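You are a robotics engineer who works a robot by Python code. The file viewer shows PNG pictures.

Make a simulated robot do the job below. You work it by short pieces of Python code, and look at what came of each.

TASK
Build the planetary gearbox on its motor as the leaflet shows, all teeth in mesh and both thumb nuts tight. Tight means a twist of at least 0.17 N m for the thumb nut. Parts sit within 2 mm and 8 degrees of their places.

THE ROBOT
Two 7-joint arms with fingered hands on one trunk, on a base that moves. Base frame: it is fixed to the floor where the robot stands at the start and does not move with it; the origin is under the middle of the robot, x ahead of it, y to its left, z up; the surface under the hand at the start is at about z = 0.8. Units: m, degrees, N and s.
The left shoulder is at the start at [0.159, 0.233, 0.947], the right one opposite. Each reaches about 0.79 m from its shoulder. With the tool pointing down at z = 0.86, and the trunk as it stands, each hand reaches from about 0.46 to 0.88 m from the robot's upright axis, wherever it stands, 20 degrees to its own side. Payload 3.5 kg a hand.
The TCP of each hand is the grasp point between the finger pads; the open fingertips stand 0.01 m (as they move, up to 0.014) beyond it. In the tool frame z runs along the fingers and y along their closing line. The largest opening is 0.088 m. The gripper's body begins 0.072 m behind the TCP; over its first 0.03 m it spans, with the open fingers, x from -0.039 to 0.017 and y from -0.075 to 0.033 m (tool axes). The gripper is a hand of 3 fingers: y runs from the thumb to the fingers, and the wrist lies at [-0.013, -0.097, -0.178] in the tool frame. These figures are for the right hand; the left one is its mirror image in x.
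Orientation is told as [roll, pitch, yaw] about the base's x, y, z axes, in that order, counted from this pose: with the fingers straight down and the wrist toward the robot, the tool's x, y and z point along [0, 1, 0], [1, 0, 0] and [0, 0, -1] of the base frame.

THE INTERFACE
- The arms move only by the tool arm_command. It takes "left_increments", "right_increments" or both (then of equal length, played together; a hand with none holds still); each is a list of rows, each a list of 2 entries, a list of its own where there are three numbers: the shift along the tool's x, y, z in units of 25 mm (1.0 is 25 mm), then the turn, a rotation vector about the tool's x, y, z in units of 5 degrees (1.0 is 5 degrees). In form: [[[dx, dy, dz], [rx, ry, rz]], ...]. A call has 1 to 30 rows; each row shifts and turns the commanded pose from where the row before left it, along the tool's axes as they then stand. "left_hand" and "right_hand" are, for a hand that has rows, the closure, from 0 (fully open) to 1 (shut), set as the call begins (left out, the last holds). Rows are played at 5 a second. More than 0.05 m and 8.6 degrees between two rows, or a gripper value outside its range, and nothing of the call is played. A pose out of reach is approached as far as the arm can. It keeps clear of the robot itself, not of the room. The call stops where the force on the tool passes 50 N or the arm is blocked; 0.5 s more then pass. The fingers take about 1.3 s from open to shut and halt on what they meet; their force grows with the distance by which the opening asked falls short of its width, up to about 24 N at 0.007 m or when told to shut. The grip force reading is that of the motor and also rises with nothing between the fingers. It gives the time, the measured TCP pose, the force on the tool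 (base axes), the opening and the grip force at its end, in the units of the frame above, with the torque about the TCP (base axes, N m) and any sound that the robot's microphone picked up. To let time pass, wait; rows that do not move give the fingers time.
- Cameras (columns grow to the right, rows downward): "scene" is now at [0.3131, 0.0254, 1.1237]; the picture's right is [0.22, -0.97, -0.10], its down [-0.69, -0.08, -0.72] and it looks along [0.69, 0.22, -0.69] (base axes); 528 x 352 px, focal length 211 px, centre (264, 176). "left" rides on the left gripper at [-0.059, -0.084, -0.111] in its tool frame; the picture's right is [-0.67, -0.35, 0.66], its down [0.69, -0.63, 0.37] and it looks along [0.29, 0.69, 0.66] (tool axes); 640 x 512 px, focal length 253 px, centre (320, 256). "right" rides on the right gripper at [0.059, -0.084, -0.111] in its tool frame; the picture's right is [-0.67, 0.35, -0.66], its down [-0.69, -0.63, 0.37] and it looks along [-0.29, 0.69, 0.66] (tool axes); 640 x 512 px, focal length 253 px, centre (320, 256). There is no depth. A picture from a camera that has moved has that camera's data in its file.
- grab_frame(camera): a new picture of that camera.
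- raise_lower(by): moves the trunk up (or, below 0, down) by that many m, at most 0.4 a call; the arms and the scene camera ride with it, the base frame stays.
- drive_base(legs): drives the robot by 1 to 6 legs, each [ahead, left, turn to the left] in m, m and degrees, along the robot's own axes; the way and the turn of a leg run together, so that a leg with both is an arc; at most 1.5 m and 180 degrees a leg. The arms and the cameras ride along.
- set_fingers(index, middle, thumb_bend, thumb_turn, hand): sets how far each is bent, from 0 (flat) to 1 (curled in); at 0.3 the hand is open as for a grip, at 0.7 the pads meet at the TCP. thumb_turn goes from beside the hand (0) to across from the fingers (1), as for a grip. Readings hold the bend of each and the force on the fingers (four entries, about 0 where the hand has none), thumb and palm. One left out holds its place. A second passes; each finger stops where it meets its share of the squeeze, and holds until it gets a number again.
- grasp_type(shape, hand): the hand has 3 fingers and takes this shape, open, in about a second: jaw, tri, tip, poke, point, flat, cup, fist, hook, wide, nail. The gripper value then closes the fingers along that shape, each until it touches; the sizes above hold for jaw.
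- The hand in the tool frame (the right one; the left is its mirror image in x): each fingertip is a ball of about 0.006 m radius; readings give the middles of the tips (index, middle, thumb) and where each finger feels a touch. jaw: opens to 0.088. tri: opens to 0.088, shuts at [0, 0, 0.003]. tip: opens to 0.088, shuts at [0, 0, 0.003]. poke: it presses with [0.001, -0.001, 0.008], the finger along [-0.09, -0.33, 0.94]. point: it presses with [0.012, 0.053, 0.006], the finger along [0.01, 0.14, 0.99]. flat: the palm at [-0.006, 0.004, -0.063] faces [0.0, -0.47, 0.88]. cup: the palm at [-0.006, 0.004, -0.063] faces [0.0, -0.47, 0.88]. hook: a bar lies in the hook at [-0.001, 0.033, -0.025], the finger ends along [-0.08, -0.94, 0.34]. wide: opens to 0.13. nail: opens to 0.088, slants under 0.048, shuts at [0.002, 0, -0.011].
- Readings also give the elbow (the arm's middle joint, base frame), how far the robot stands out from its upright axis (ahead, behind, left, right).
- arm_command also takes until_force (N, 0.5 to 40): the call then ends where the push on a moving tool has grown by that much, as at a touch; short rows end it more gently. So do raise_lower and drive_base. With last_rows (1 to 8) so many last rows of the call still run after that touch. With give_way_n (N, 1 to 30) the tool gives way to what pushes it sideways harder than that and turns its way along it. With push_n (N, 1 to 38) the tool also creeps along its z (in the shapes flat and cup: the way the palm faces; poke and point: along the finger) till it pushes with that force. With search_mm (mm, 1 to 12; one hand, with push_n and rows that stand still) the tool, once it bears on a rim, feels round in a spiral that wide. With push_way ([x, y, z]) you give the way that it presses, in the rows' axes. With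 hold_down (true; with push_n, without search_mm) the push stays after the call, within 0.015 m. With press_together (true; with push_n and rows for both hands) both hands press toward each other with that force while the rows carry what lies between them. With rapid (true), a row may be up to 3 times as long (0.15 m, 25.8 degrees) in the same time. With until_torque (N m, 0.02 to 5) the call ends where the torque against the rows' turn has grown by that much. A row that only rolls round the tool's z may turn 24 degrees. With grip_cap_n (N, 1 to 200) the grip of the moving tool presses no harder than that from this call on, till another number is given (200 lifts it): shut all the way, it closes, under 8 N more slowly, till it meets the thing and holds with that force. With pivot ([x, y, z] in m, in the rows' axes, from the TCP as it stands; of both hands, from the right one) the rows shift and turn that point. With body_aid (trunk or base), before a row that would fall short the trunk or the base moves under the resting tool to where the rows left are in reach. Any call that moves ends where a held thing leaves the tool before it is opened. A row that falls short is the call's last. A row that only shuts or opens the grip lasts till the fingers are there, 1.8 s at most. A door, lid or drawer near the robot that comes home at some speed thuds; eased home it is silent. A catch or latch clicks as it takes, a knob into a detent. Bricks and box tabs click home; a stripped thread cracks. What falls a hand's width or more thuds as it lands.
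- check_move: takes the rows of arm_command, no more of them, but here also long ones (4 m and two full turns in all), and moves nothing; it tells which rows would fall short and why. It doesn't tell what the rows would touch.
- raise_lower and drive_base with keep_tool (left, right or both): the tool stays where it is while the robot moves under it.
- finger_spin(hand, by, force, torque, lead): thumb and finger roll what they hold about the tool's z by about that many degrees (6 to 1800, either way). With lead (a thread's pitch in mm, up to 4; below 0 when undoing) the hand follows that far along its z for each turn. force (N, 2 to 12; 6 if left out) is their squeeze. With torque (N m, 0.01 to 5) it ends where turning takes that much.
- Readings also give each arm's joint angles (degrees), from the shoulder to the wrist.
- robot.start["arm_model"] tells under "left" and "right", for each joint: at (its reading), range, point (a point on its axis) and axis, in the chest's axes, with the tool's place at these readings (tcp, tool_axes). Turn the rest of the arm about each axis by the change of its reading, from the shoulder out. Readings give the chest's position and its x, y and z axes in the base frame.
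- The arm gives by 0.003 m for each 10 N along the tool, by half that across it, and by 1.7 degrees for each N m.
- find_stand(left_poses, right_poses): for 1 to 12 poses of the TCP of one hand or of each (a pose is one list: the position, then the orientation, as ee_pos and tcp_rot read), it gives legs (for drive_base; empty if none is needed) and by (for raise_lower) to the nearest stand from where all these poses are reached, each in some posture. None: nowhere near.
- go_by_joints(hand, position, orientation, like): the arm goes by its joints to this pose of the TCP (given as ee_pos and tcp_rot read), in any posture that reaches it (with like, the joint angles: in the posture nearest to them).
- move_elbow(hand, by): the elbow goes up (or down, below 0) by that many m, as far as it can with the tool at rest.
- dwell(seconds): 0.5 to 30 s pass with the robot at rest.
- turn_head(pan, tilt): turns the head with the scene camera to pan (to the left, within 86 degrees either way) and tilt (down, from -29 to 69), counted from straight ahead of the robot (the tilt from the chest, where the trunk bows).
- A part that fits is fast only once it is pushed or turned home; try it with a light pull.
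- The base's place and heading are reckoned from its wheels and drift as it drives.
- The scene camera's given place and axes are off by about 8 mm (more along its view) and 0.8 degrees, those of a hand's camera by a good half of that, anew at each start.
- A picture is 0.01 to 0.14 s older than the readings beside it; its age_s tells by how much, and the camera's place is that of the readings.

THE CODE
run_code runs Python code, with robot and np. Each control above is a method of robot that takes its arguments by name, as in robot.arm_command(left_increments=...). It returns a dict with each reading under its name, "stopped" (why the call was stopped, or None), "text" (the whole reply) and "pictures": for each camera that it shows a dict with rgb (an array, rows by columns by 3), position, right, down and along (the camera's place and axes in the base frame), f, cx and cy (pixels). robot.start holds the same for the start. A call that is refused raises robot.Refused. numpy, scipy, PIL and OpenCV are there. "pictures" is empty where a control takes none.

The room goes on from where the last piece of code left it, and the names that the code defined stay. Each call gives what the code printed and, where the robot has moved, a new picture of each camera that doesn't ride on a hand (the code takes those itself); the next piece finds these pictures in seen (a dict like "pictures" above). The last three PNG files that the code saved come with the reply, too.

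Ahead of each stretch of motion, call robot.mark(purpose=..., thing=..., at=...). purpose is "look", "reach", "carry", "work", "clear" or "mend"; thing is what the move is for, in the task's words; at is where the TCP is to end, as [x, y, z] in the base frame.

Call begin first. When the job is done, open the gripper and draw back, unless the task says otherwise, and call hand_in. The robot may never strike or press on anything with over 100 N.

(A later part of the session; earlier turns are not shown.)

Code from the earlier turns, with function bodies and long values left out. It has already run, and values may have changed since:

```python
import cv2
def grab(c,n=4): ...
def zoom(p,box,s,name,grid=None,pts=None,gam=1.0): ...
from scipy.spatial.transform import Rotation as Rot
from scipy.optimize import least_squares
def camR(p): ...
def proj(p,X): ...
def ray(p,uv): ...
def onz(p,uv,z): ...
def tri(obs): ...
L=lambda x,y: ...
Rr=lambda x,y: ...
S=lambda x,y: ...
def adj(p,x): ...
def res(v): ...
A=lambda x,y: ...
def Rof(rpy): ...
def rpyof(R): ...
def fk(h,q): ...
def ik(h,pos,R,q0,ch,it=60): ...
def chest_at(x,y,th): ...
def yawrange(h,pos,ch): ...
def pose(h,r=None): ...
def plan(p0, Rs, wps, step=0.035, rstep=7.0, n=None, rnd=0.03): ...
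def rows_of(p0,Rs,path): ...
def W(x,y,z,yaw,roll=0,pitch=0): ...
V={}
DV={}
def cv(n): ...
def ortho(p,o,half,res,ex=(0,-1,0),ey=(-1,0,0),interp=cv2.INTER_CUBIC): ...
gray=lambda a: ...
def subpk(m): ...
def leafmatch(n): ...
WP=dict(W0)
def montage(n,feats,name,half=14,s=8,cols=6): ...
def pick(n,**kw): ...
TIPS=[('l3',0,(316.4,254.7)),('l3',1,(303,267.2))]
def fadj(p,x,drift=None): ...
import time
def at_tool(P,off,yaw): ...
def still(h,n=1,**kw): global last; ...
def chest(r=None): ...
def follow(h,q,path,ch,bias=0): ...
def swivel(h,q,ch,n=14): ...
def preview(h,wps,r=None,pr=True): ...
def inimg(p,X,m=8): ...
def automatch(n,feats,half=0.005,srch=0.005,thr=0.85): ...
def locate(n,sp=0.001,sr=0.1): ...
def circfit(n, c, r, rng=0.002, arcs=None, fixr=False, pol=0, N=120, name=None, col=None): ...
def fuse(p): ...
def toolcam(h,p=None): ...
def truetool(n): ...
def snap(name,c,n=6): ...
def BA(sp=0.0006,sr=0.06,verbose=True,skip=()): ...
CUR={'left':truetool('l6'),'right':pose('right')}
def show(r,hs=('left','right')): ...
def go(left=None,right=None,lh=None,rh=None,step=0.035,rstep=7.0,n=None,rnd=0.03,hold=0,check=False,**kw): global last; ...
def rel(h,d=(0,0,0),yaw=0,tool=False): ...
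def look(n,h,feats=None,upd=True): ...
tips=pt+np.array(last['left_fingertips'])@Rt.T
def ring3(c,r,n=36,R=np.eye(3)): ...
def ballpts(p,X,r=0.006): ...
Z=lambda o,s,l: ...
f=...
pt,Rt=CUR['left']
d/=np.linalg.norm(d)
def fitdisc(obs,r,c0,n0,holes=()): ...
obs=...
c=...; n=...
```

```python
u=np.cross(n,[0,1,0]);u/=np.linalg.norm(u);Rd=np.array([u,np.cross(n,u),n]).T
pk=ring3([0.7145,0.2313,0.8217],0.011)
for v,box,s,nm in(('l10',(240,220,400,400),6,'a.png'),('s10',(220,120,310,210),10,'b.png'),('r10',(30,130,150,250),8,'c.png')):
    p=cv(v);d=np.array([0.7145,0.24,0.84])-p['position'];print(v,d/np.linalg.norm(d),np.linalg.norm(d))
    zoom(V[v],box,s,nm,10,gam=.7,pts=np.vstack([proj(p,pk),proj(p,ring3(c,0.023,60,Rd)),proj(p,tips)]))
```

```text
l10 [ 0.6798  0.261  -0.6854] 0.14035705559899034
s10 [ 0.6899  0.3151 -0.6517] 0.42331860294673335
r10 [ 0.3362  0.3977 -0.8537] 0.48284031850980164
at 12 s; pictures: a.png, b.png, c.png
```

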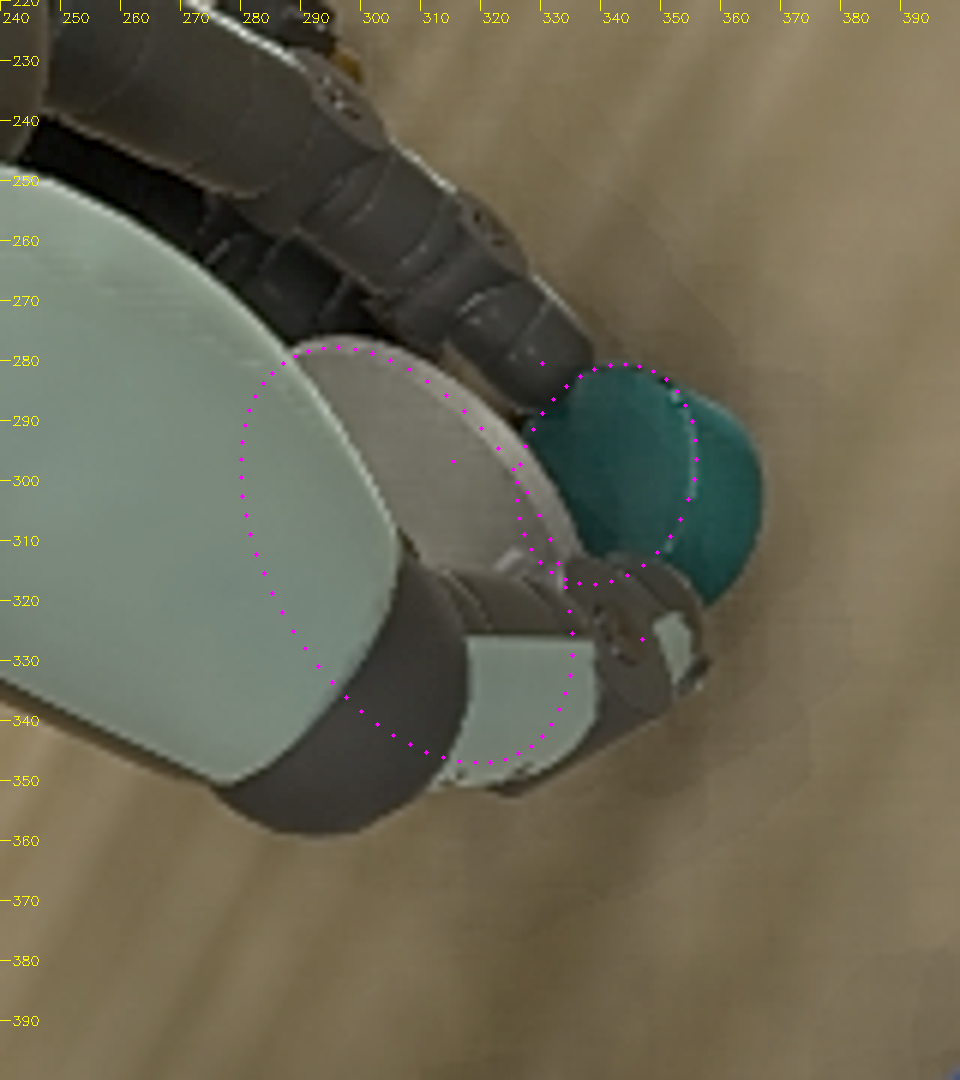

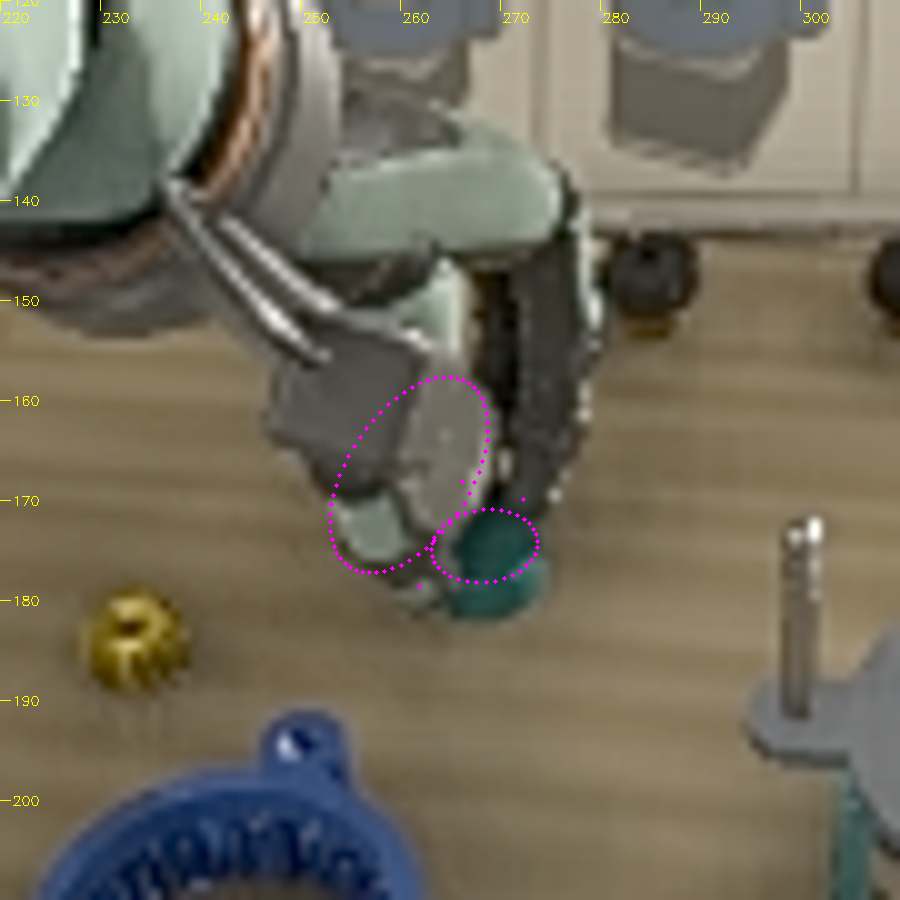

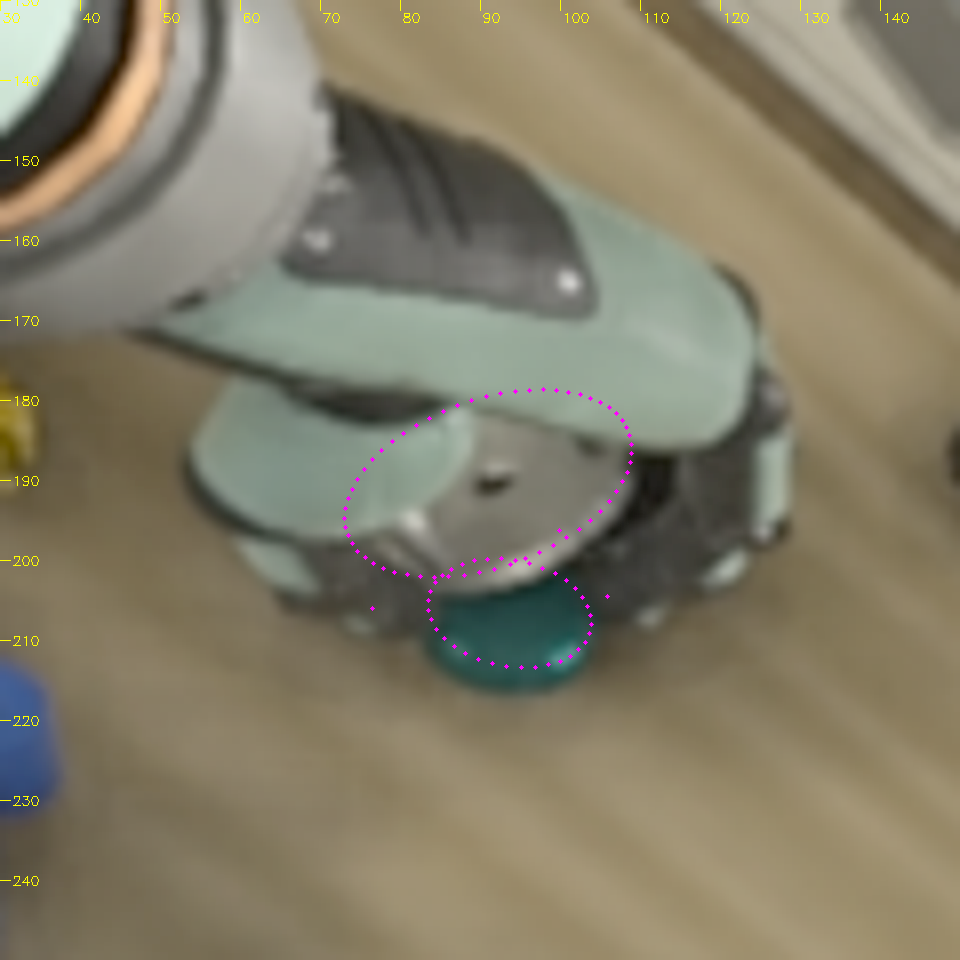

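```python
robot.mark(purpose='mend',thing='planet carrier, slipped off its stand',at=[0.7146,0.236,0.827])
still('left',5,left_hand=0.25)
time.sleep(0.5)
look('l11','left');snap('r11','right');snap('s11','scene')
zoom(V['l11'],(260,220,420,400),6,'a.png',10,gam=.7);zoom(V['r11'],(30,130,150,250),8,'c.png',10,gam=.7)
```

```text
t 14.4 stopped: None
left [0.7135, 0.2347, 0.8266] [0.1, 0.0, -15.2] F [-0.8, -0.5, -0.2] M [-0.02, 0.01, -0.04] w 0.0664 grip 0.1 [0.0, 0.0, 0.1, 0.1, 0.1, 0.1] tips [[-0.005, 0.0383, 0.0031], [0.0091, 0.0392, 0.0029], [0.0005, -0.0383, 0.0027]] elbow z 0.9754
   left_mean force : [0.12, -0.16, 0.51]
   right_mean force : [0.0, -0.08, 0.13]
l11 n 37 dpos(base,mm) [ 0.97  0.56 -0.18] drot deg [-0.12  0.06  0.04] sd [0.14 0.16 0.12] rms 0.31
l11 32 ['planetL', 'planetM', 'sun', 'nutR', 'ringF'] 
 true [0.7146 0.2358 0.8264] [  0.08   0.04 -15.21] minus CUR mm [-0.02 -0.05 -0.04] [ 0.01 -0.01  0.  ]
at 14 s; pictures: scene, s11.png, a.png, c.png
```

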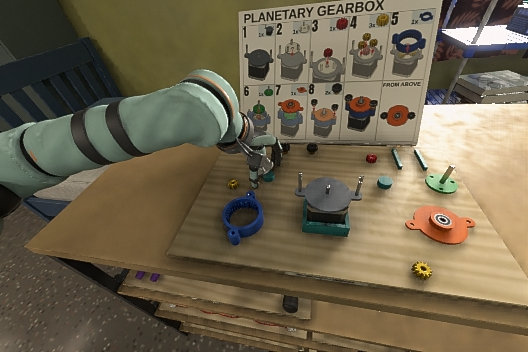

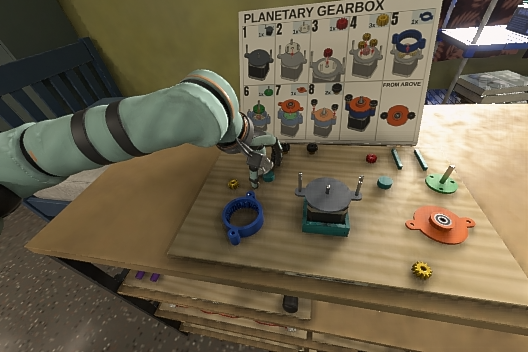

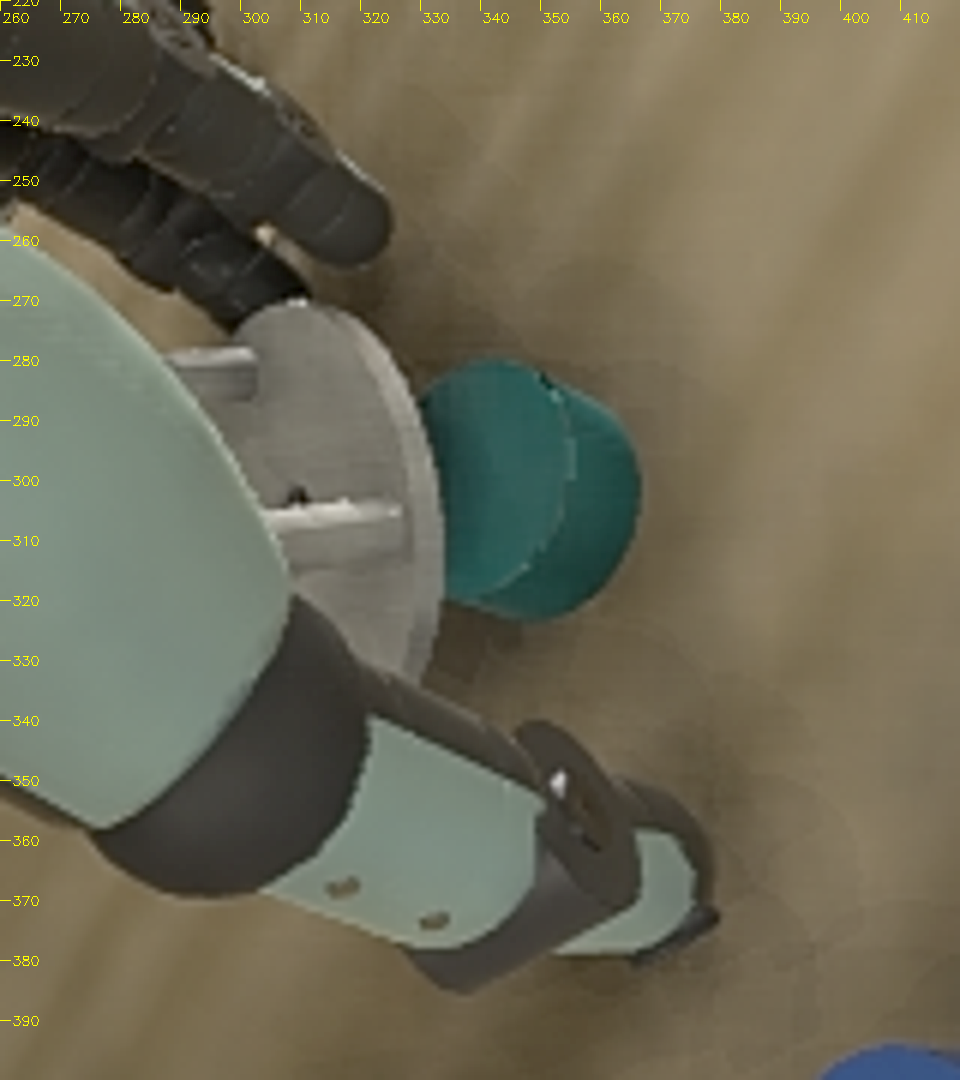

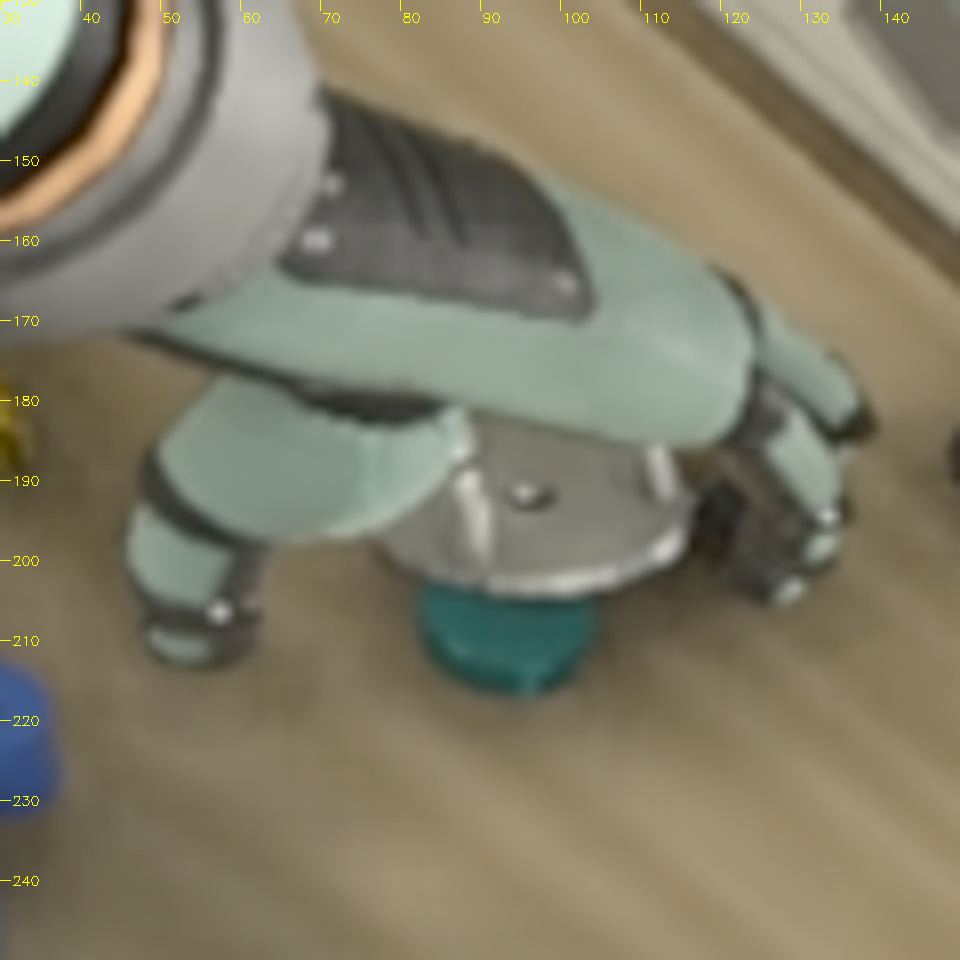

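```python
go(left=[rel('left',(0.005,-0.002,0.012)),W(0.722,0.250,0.872,-15)],step=0.02,rnd=0.005)
last=robot.grasp_type(shape='tip',hand='left');show(last,('left',))
look('l12','left');snap('r12','right');snap('s12','scene')
for n in('s12','r12'): leafmatch(n);locate(n)
zoom(V['l12'],(290,240,420,390),7,'a.png',10,gam=.7);zoom(V['r12'],(50,150,140,230),10,'c.png',10,gam=.7);zoom(V['s12'],(220,120,310,210),10,'b.png',10,gam=.7)
```

```text
t 15.8 stopped: None
left [0.7212, 0.25, 0.8731] [-0.4, -0.2, -14.7] F [-0.4, -0.1, 0.3] M [-0.02, 0.04, 0.0] w 0.0664 grip 0.0 [0.1, 0.0, 0.0, 0.1, 0.0, 0.0] tips [[-0.005, 0.0383, 0.0031], [0.0091, 0.0392, 0.0029], [0.0005, -0.0383, 0.0027]] elbow z 0.9959
t 16.7 stopped: None
left [0.721, 0.2499, 0.8727] [-0.4, -0.2, -14.7] F [0.8, 0.7, 0.0] M [0.01, -0.01, 0.0] w 0.0812 grip 0.0 [0.0, 0.1, 0.0, 0.1, 0.0, 0.1] tips [[0.0002, 0.0483, 0.0014], [0.0076, -0.0034, -0.0362], [0.001, -0.0492, 0.0012]] elbow z 0.9959
l12 n 46 dpos(base,mm) [1.24 0.53 0.15] drot deg [-0.04 -0.02  0.03] sd [0.17 0.15 0.12] rms 0.29
l12 40 ['planetL', 'planetM', 'sun', 'nutR', 'nutL', 'ringF'] 
 true [0.7223 0.2507 0.8716] [ -0.34  -0.19 -14.73] minus CUR mm [ 0.27  0.75 -0.41] [-0.34 -0.19  0.27]
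s12 n 64 dpos(base,mm) [-0.66 -0.28 -0.2 ] drot deg [ 0.   -0.01  0.01] sd [0.62 0.64 0.5 ] rms 0.22
r12 n 68 dpos(base,mm) [-0.03 -0.59  0.07] drot deg [ 0.03 -0.03 -0.08] sd [0.61 0.57 0.38] rms 0.22
at 17 s; pictures: scene, a.png, c.png, b.png
```

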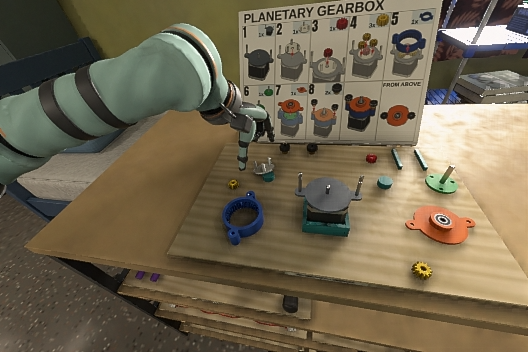

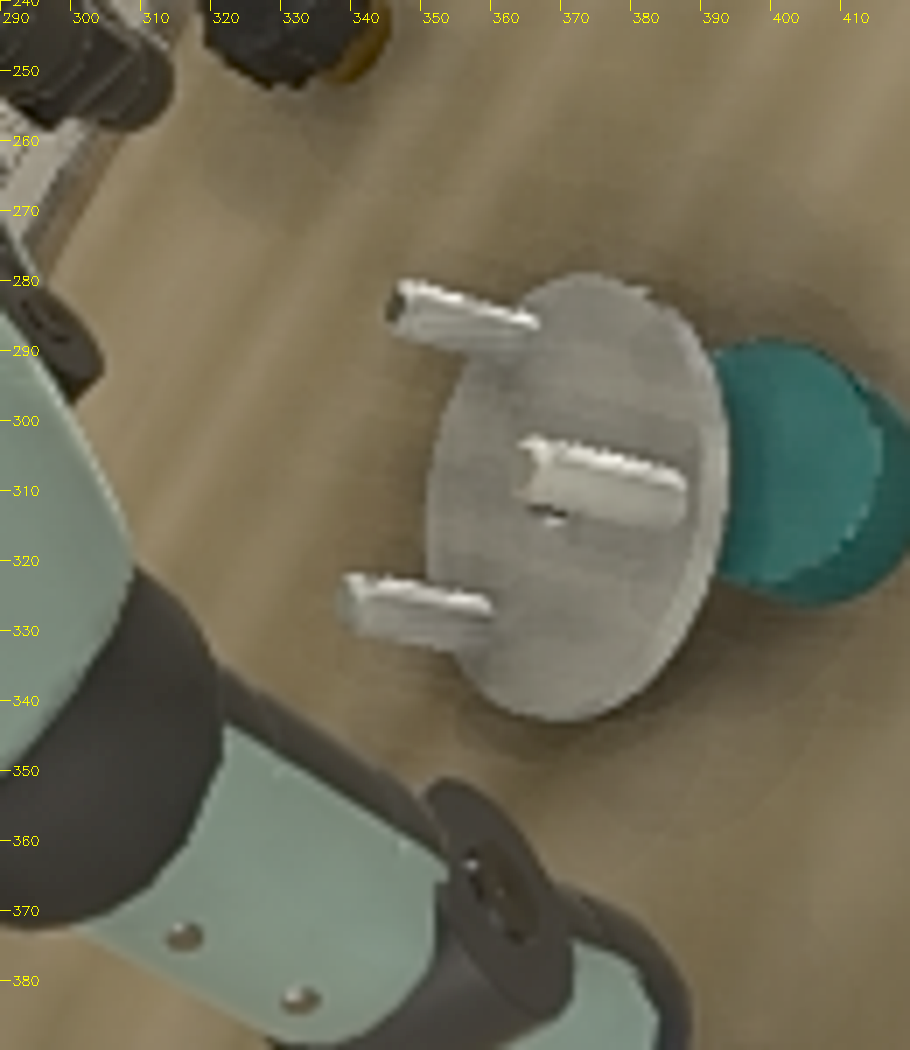

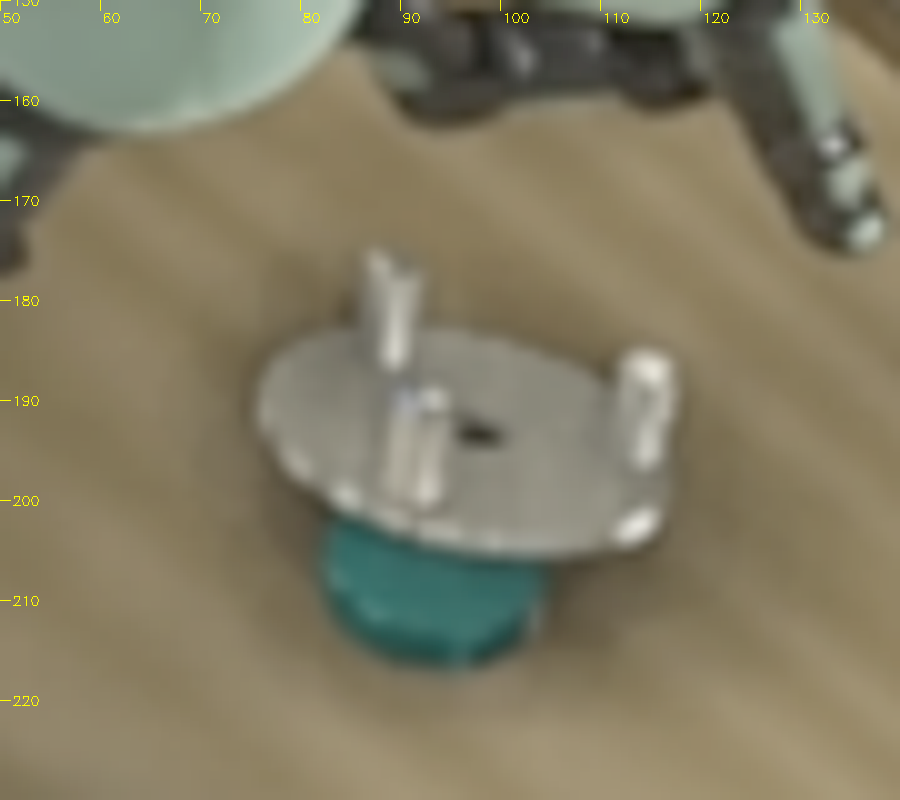

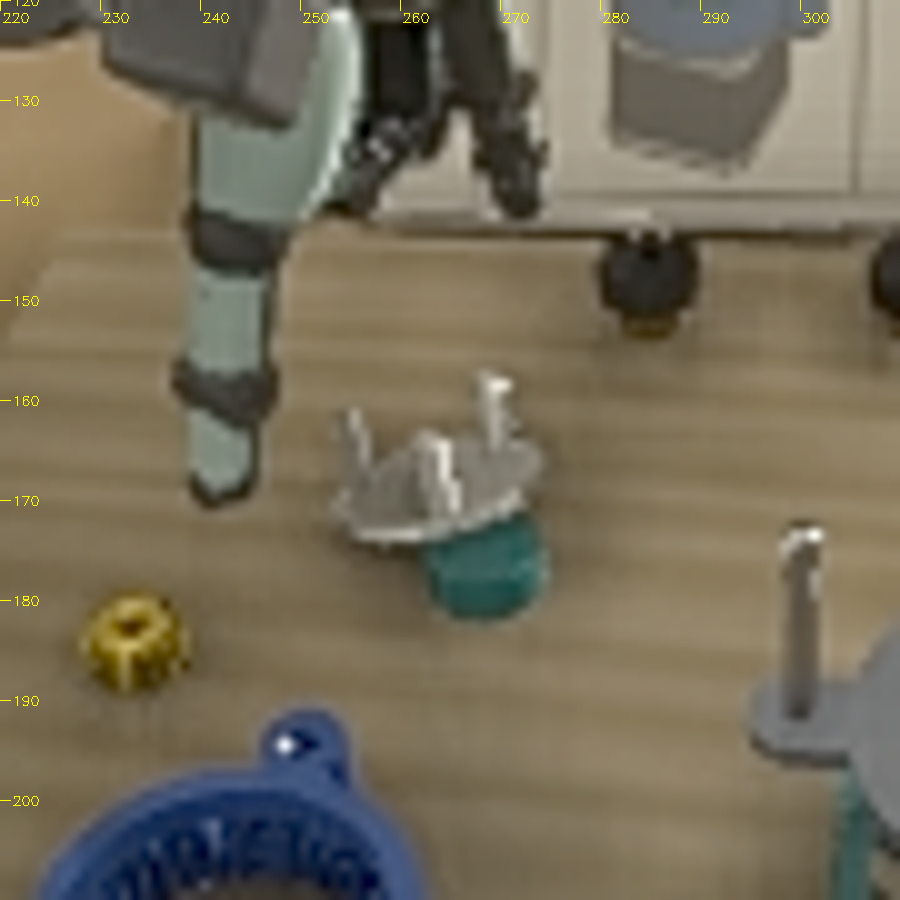

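```python
def fitcar(edges,pins,c0,R0_,free=True):
    # carrier: top-face centre c, pins at 0,120,240 deg in its frame
    def fr(v): return v[:3],R0_@Rot.from_rotvec(v[3:]).as_matrix()
    def res(v):
        c,R=fr(v);out=[]
        for vw,px,off in edges:
            E=proj(cv(vw),ring3(c+off*R[:,2],0.023,120,R)).astype(np.float32);out+=[cv2.pointPolygonTest(E,(float(q[0]),float(q[1])),True) for q in np.array(px)]
        for vw,k,q,w in pins:
            X=c if k is None else c+R@[0.018*np.cos(k*2*np.pi/3),0.018*np.sin(k*2*np.pi/3),0.0155]
            out+=list(w*(proj(cv(vw),X)-q))
        return np.array(out)
    jac=lambda v:np.array([(res(v+e)-res(v-e))/(2*e.sum()) for e in np.diag([1e-4]*3+[3e-3]*3)]).T
    s=least_squares(res,np.r_[c0,0,0,0],jac=jac,x_scale=[.001]*3+[.05]*3);print(s.fun.round(1));return fr(s.x)
a=Z((290,240),7,[(531,470),(397,305),(350,600)]);b=Z((50,150),10,[(420,398),(648,365),(392,263),(478,430)]);s_=Z((220,120),10,[(432,440),(493,380),(350,415)])
cc,Rc=fitcar([('l12',Z((290,240),7,[(430,480),(428,540),(445,400),(470,672),(540,290)]),0),('l12',Z((290,240),7,[(728,450),(722,530),(690,620),(640,685),(700,330)]),-0.0035)],
 [('l12',k,a[k],1) for k in range(3)]+[('r12',k,b[k],.7) for k in range(3)]+[('r12',None,b[3],.7)]+[('s12',k,s_[k],.7) for k in range(3)],[0.728,0.248,0.822],Rot.from_euler('z',200,degrees=True).as_matrix())
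n=Rc[:,2];print(cc,n,np.degrees(np.arccos(n[2])),Rc[:,0])
d=np.array([0,0,-1])+n*n[2];d/=np.linalg.norm(d);print('lowest',cc-0.0035*n+0.023*d)
PIN=[cc+Rc@[0.018*np.cos(k*2*np.pi/3),0.018*np.sin(k*2*np.pi/3),0.0] for k in range(3)];print(np.array(PIN))
for k in range(3):
  for sg in(1,-1):
    y=sg*(cc-PIN[k])/0.018;z=-n;Rg=np.array([np.cross(y,z),y,z]).T;print(k,sg,rpyof(Rg).round(1))
```

```text
[ 0.2  0.3 -0.5  0.5  1.2 -0.  -0.   0.2  0.4 -0.6 -0.3 -0.3  0.9  0.1  0.5  0.1  0.3  0.2  0.1  0.4  0.2  0.1 -0.1 -0.1 -0.4 -0.1 -0.4 -0.1 -0.2  0. ]
[0.7318 0.2476 0.8223] [0.2641 0.2489 0.9318] 21.279738456375142 [-0.8402 -0.4149  0.349 ]
lowest [0.7464 0.2614 0.8107]
[[0.7166 0.2401 0.8286]
 [0.7467 0.2377 0.8207]
 [0.7319 0.2649 0.8176]]
0 1 [-6.1 20.4 26.3]
0 -1 [   6.1  -20.4 -153.7]
1 1 [ 20.7  -5.1 146.5]
1 -1 [-20.7   5.1 -33.5]
2 1 [-15.2 -15.1 -90.6]
2 -1 [15.2 15.1 89.4]
at 17 s; pictures: none, as the robot has not moved
```

```python
y=(cc-PIN[0])/0.018;z=-n;Rg=np.array([np.cross(y,z),y,z]).T
G=PIN[0]+n*0.009
pre=(G+n*0.003+n*0.022,Rg)
go(left=[pre,(G+n*0.003,Rg),(G+[0,0,0.06],Rof([0,0,15])),W(0.63,0.107,0.93,9),W(0.63,0.107,0.885,9)],check=True,n=30,step=0.1)
robot.mark(purpose='mend',thing='planet carrier, grip by a pin',at=list(G+n*0.003))
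go(left=[pre],lh=0.72)
look('l13','left');zoom(V['l13'],(290,240,420,390),7,'a.png',10,gam=.7)
```

```text
[0.7256 0.2486 0.8603] [-6. 20. 26.] q [ 120.   60.  -76.   90.  122. -104.  112.] elbow [0.479 0.465 1.03 ]
[0.7198 0.2431 0.8398] [-6. 20. 26.] q [ 118.   60.  -77.   93.  119. -102.  114.] elbow [0.48  0.468 1.021]
[0.719  0.2423 0.897 ] [ 0.  0. 15.] q [ 124.   63.  -75.  105.  106. -105.  111.] elbow [0.468 0.472 1.046]
[0.63  0.107 0.93 ] [0. 0. 9.] q [ 139.   49.  -78.  112.  120. -112.  132.] elbow [0.486 0.388 1.107]
[0.63  0.107 0.885] [0. 0. 9.] q [ 135.   48.  -80.  115.  113. -110.  135.] elbow [0.498 0.389 1.084]
every row is in reach
left fingertips at the last pose, as now bent (base frame): [[0.678, 0.114, 0.884], [0.625, 0.113, 0.924], [0.58, 0.099, 0.884]]
t 19.5 stopped: None
left [0.7247, 0.2474, 0.862] [-6.1, 20.2, 26.4] F [-0.2, -0.3, 0.1] M [0.0, 0.0, 0.02] w 0.0231 grip 0.1 [0.0, 0.1, 0.0, 0.0, 0.1, 0.0] tips [[0.0, 0.018, 0.0032], [0.0068, -0.0026, -0.0389], [-0.0002, -0.0191, 0.0024]] elbow z 1.0308
l13 n 12 dpos(base,mm) [ 0.85  0.05 -0.12] drot deg [-0.06 -0.03  0.07] sd [0.23 0.25 0.21] rms 0.82
l13 8 ['planetL', 'nutR', 'nutL', 'ringF'] 
 true [0.7261 0.2469 0.8613] [-6.04 20.2  26.3 ] minus CUR mm [ 0.47 -1.66  1.  ] [ 0.06 -0.23  0.01]
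at 19 s; pictures: scene, l13.png, a.png
```

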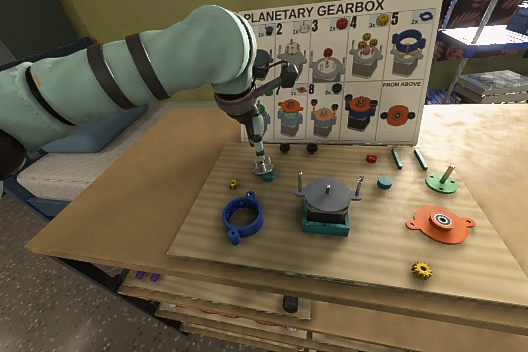

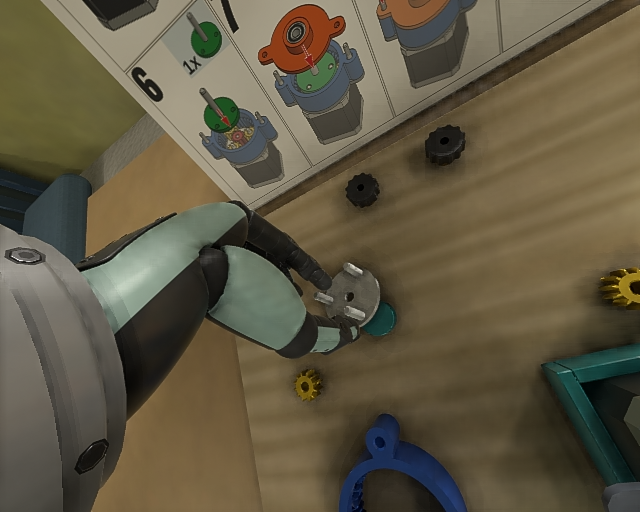

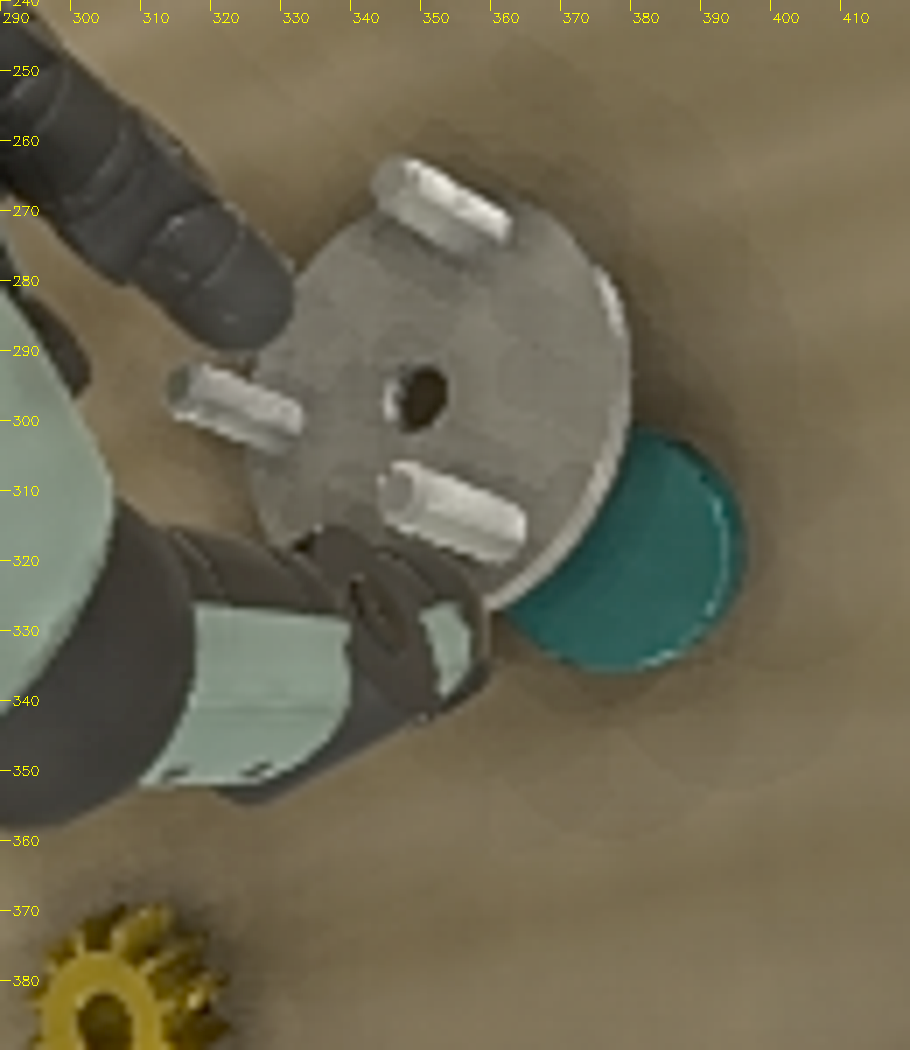

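```python
TIPS.append(('l13',0,(323.9,282.1)))
BA(verbose=False,skip=('l8','l9','l10','l11','s10','r10'))
a3=Z((290,240),7,[(397,490),(388,180),(180,387),(415,400)])
cc,Rc=fitcar([('l12',Z((290,240),7,[(430,480),(428,540),(445,400),(470,672),(540,290)]),0),('l12',Z((290,240),7,[(728,450),(722,530),(690,620),(640,685),(700,330)]),-0.0035),
  ('l13',Z((290,240),7,[(247,470),(262,525),(330,238),(540,213)]),0),('l13',Z((290,240),7,[(631,360),(620,450),(580,535),(520,595)]),-0.0035)],
 [('l12',k,a[k],1) for k in range(3)]+[('l13',k,a3[k],1.5) for k in range(3)]+[('l13',None,a3[3],1.5)]+[('r12',k,b[k],.5) for k in range(3)]+[('r12',None,b[3],.5)],cc,Rc)
n=Rc[:,2];print(cc,n,np.degrees(np.arccos(n[2])))
PIN=[cc+Rc@[0.018*np.cos(k*2*np.pi/3),0.018*np.sin(k*2*np.pi/3),0.0] for k in range(3)]
CUR['left']=truetool('l13');pt,Rt=CUR['left'];print('pin base in tool',Rt.T@(PIN[0]-pt),Rt.T@n,'top',Rt.T@(PIN[0]+n*.0155-pt))
print(proj(toolcam('left'),np.array(last['left_fingertips'])))
```

```text
left [-1.5  2.3  1.1  7.3 -4.9  0.4] +- [0.3 0.4 0.9 1.7 1.2 1.7]
right [ 1.7 -1.9 -6.7 -2.8 -1.1 -0.4] +- [1.  0.9 1.  1.5 1.6 2. ]
scene [ 3.4  4.1  8.9  8.7 -1.7  1.4] +- [1.  1.  1.1 1.9 1.8 1.8]
it 5 rms 0.3282373322604036
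tips [ 0.0939 -0.1538  0.3731  0.0904 -0.5669  0.2929]
[ 0.3  0.5 -0.4  0.9  1.  -0.6 -0.5 -0.1  0.2 -1.2  0.   0.2 -0.6  0.3 -0.2  0.  -0.  -0.  -0.8 -0.3  0.5  0.7  0.3  0.6  0.5  0.6  1.   0.7  1.   0.5 -0.1
 -1.1  0.3  0.1  0.1  0.1  0.1  0.  -0.  -0.1]
[0.7315 0.2479 0.8225] [0.2677 0.2512 0.9302] 21.534053488410347
pin base in tool [0.0016 0.0007 0.0341] [ 0.0021  0.0084 -1.    ] top [0.0016 0.0009 0.0186]
[[323.3331 282.3929]
 [272.0335 295.074 ]
 [347.1684 330.1808]]
at 19 s; pictures: none, as the robot has not moved
```

```python
go(left=[rel('left',(0.0016,0.0012,0.022),tool=True)],n=4)
still('left',1,left_hand=1.0,grip_cap_n=12)
last=robot.dwell(seconds=0.5);show(last,('left',))
look('l14','left');zoom(V['l14'],(280,240,400,380),7,'a.png',10,gam=.7)
```

```text
t 20.5 stopped: None
left [0.7198, 0.245, 0.8401] [-5.9, 20.0, 26.2] F [0.0, 0.0, 0.3] M [0.0, -0.02, 0.02] w 0.0244 grip 0.1 [0.0, 0.0, 0.0, 0.0, 0.0, 0.1] tips [[0.0, 0.018, 0.0032], [0.0068, -0.0026, -0.0389], [-0.0002, -0.0191, 0.0024]] elbow z 1.0218
t 22.2 stopped: None
left [0.7196, 0.2448, 0.8404] [-5.9, 20.0, 26.2] F [-0.2, 0.3, 0.6] M [-0.02, -0.03, -0.01] w 0.0016 grip 11.4 [0.0, 0.0, 0.0, 0.1, 0.0, 0.1] tips [[-0.004, -0.0018, 0.0009], [0.0069, -0.0021, -0.0438], [0.0036, 0.0016, -0.0008]] elbow z 1.0218
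   left_mean force : [0.01, -0.06, 0.17]
   right_mean force : [0.05, 0.16, 0.26]
t 22.7 stopped: None
left [0.7197, 0.2448, 0.8404] [-5.9, 20.0, 26.2] F [0.1, -0.5, 0.0] M [0.0, 0.0, 0.01] w 0.0001 grip 12.0 [0.1, 0.0, 0.1, 0.0, 0.0, 0.1] tips [[-0.0017, -0.0023, 0.0009], [0.0068, -0.0032, -0.0475], [0.0052, -0.0004, -0.0003]] elbow z 1.0218
   left_mean force : [-0.22, 0.32, 0.06]
   right_mean force : [-0.12, -0.2, -0.01]
l14 n 11 dpos(base,mm) [ 0.21 -0.52  0.58] drot deg [-0.05 -0.02 -0.  ] sd [0.2  0.23 0.14] rms 0.4
l14 7 ['planetL', 'nutR', 'nutL', 'ringF'] 
 true [0.7204 0.2442 0.8406] [-5.99 20.08 26.23] minus CUR mm [0.34 0.79 0.53] [ 0.02 -0.11 -0.05]
at 23 s; pictures: scene, l14.png, a.png
```

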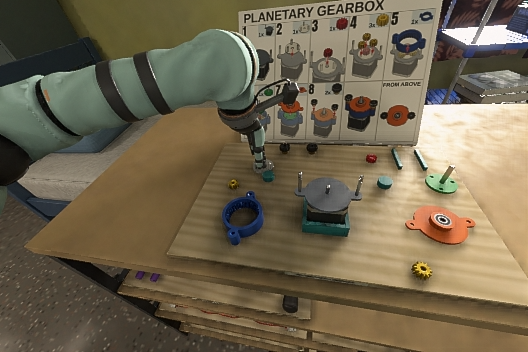

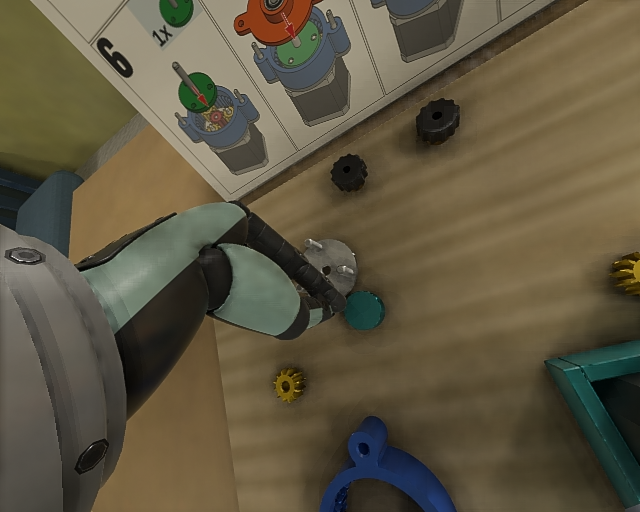

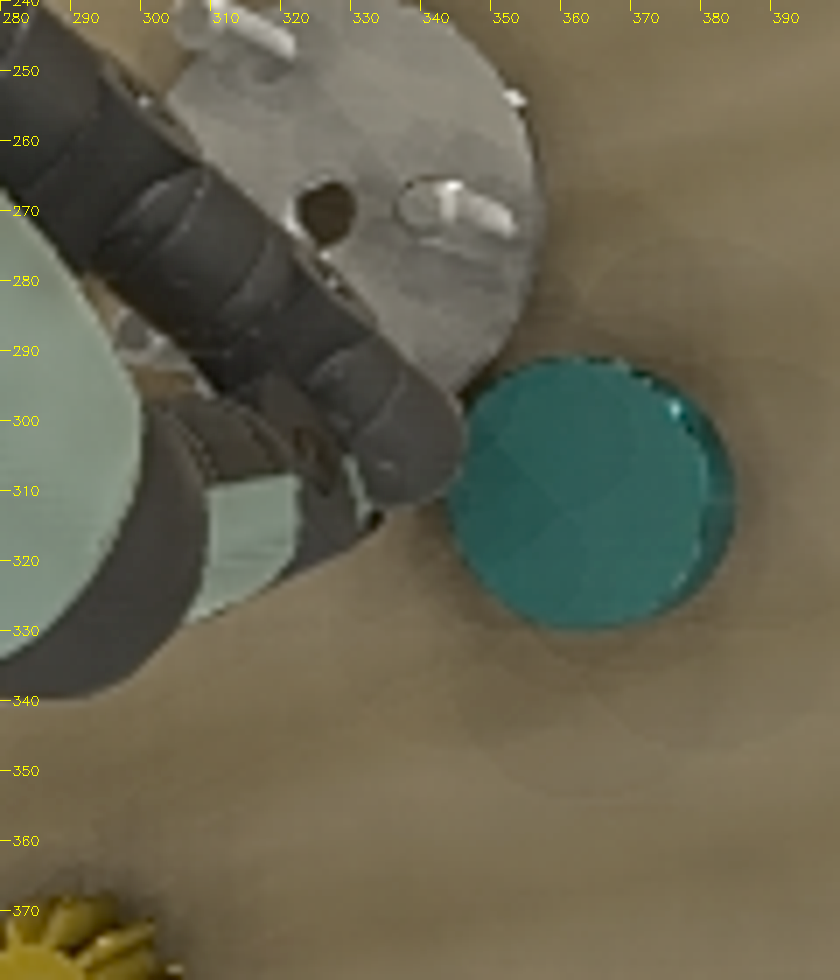

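```python
ZB=0.8117
c0=onz(cv('l14'),(326,270),ZB+0.0035);print(c0)
for uv in [(340,269.5),(308,243),(300,288)]:
    q=onz(cv('l14'),uv,ZB+0.019);print(q,np.linalg.norm((q-c0)[:2]),np.degrees(np.arctan2(*(q-c0)[1::-1])))
print(circfit('l14',c0,0.023,arcs=[(-130,10)]))
zoom(V['l14'],(110,0,420,180),4,'a.png',20,gam=.8)
```

```text
[0.7463 0.2544 0.8152]
[0.7404 0.2386 0.8307] 0.01693721624173166 -110.40676252483742
[0.764  0.2581 0.8307] 0.018027190788596176 11.631444906807147
[0.7348 0.2686 0.8307] 0.018270095243635404 129.05022096275047
(array([0.7457, 0.2552, 0.8152]), np.float64(0.023556154748644188), np.float64(0.14268716353100716))
at 23 s; pictures: a.png
```

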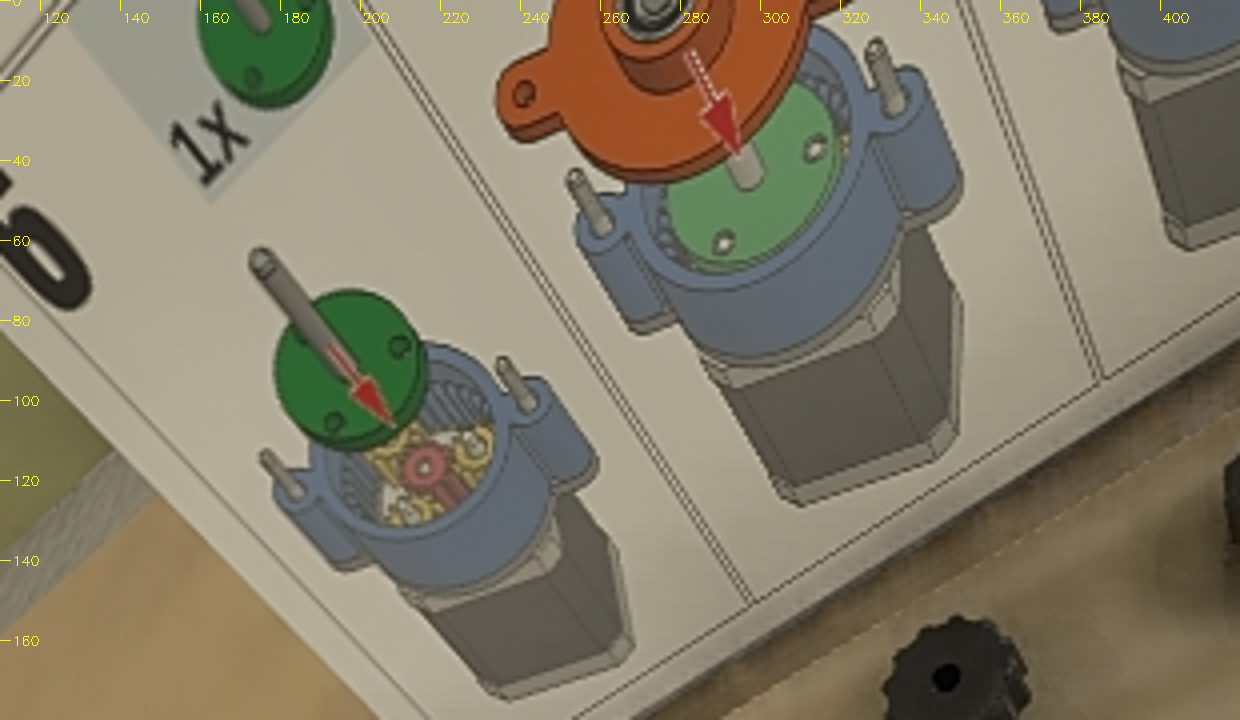

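```python
robot.mark(purpose='mend',thing='planet carrier, grip by the rim on the board',at=[0.746,0.254,0.821])
go(left=[(CUR['left'][0]+[0.002,0,0.014],CUR['left'][1]),W(0.7457,0.254,0.853,-15)],lh=0.5,rnd=0.01)
last=robot.grasp_type(shape='tri',hand='left');show(last,('left',))
look('l15','left');zoom(V['l15'],(290,240,420,390),7,'a.png',10,gam=.7)
print(circfit('l15',[0.746,0.255,ZB+0.0035],0.023,arcs=[(-100,110)]),circfit('l15',[0.746,0.255,ZB+0.0035],0.0039,rng=0.001))
```

```text
t 25.2 stopped: None
left [0.7454, 0.254, 0.8519] [-0.3, 0.1, -14.8] F [0.7, 0.5, -0.9] M [0.01, -0.03, 0.01] w 0.0428 grip 0.1 [0.1, 0.0, 0.0, 0.0, 0.1, 0.1] tips [[0.0005, 0.0281, 0.0045], [0.0068, -0.0032, -0.0393], [-0.0007, -0.0288, 0.0023]] elbow z 0.982
t 26.1 stopped: None
left [0.7455, 0.2539, 0.8518] [-0.3, 0.1, -14.8] F [0.6, 0.4, 0.0] M [0.04, -0.01, 0.04] w 0.0855 grip 0.1 [0.1, 0.1, 0.0, 0.0, 0.0, 0.0] tips [[-0.0068, 0.0488, 0.0018], [0.0079, 0.0442, 0.0028], [0.0004, -0.0499, 0.0011]] elbow z 0.982
l15 n 39 dpos(base,mm) [0.17 0.15 0.21] drot deg [ 0.04  0.01 -0.02] sd [0.12 0.13 0.08] rms 0.26
l15 33 ['planetL', 'planetM', 'sun', 'nutR', 'nutL', 'ringF'] 
 true [0.7454 0.254  0.8521] [ -0.17   0.13 -14.8 ] minus CUR mm [-0.31 -0.04 -0.88] [-0.17  0.13  0.2 ]
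(array([0.7459, 0.2547, 0.8152]), np.float64(0.022680289827087016), np.float64(0.10680571088176638)) (array([0.7453, 0.2547, 0.8152]), np.float64(0.0033531476049885375), np.float64(0.1391713578012678))
at 26 s; pictures: scene, l15.png, a.png
```

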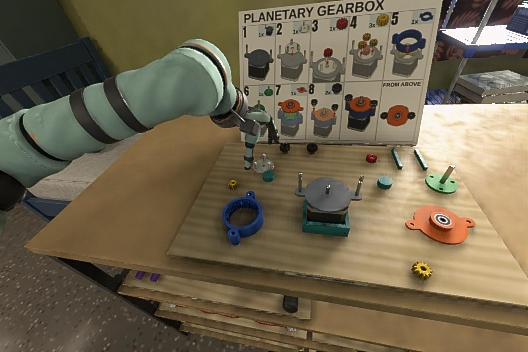

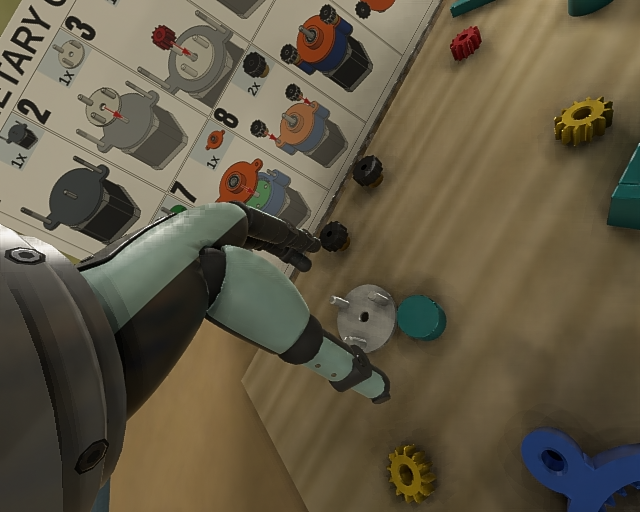

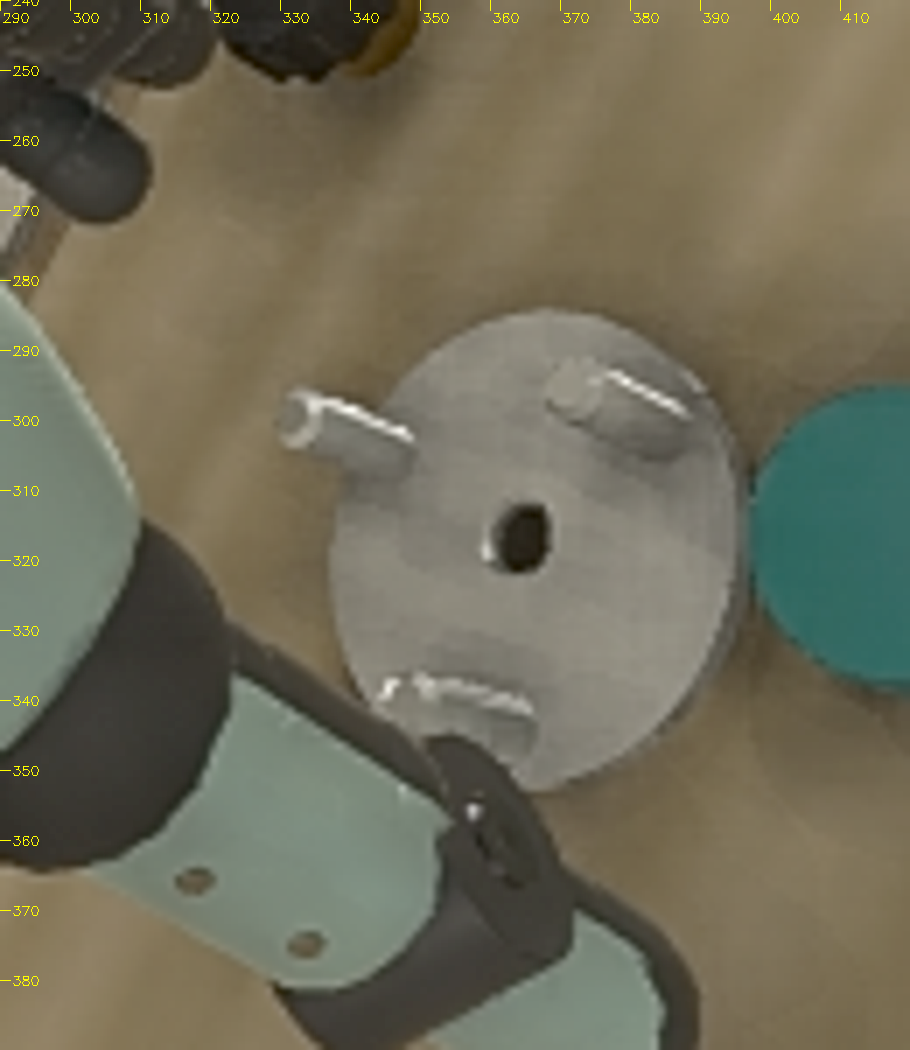

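```python
tg=at_tool([0.7459,0.2547,ZB+0.006+0.002],[0.0003,0,0.003],-15)
go(left=[tg],lh=0.35,n=5)
look('l16','left');zoom(V['l16'],(280,230,410,380),7,'a.png',10,gam=.7)
pt,Rt=CUR['left'];print(pt+np.array(last['left_fingertips'])@Rt.T)
```

```text
t 27.6 stopped: None
left [0.7454, 0.2552, 0.824] [0.0, 0.0, -15.3] F [0.3, 0.5, 0.5] M [0.0, -0.02, 0.01] w 0.0587 grip 0.2 [0.0, 0.0, 0.0, 0.0, 0.0, 0.0] tips [[-0.0063, 0.0349, 0.0032], [0.0078, 0.0333, 0.0027], [0.0007, -0.0359, 0.0029]] elbow z 0.967
l16 n 31 dpos(base,mm) [0.5  0.35 0.26] drot deg [-0.04  0.    0.05] sd [0.1  0.12 0.07] rms 0.31
l16 26 ['planetL', 'planetM', 'nutR', 'nutL', 'ringF'] 
 true [0.7457 0.2552 0.8231] [  0.02  -0.05 -15.18] minus CUR mm [-0.09  0.82  0.41] [ 0.02 -0.05 -0.18]
[[0.7778 0.24   0.8199]
 [0.7799 0.254  0.8204]
 [0.7113 0.2653 0.8202]]
at 28 s; pictures: scene, l16.png, a.png
```

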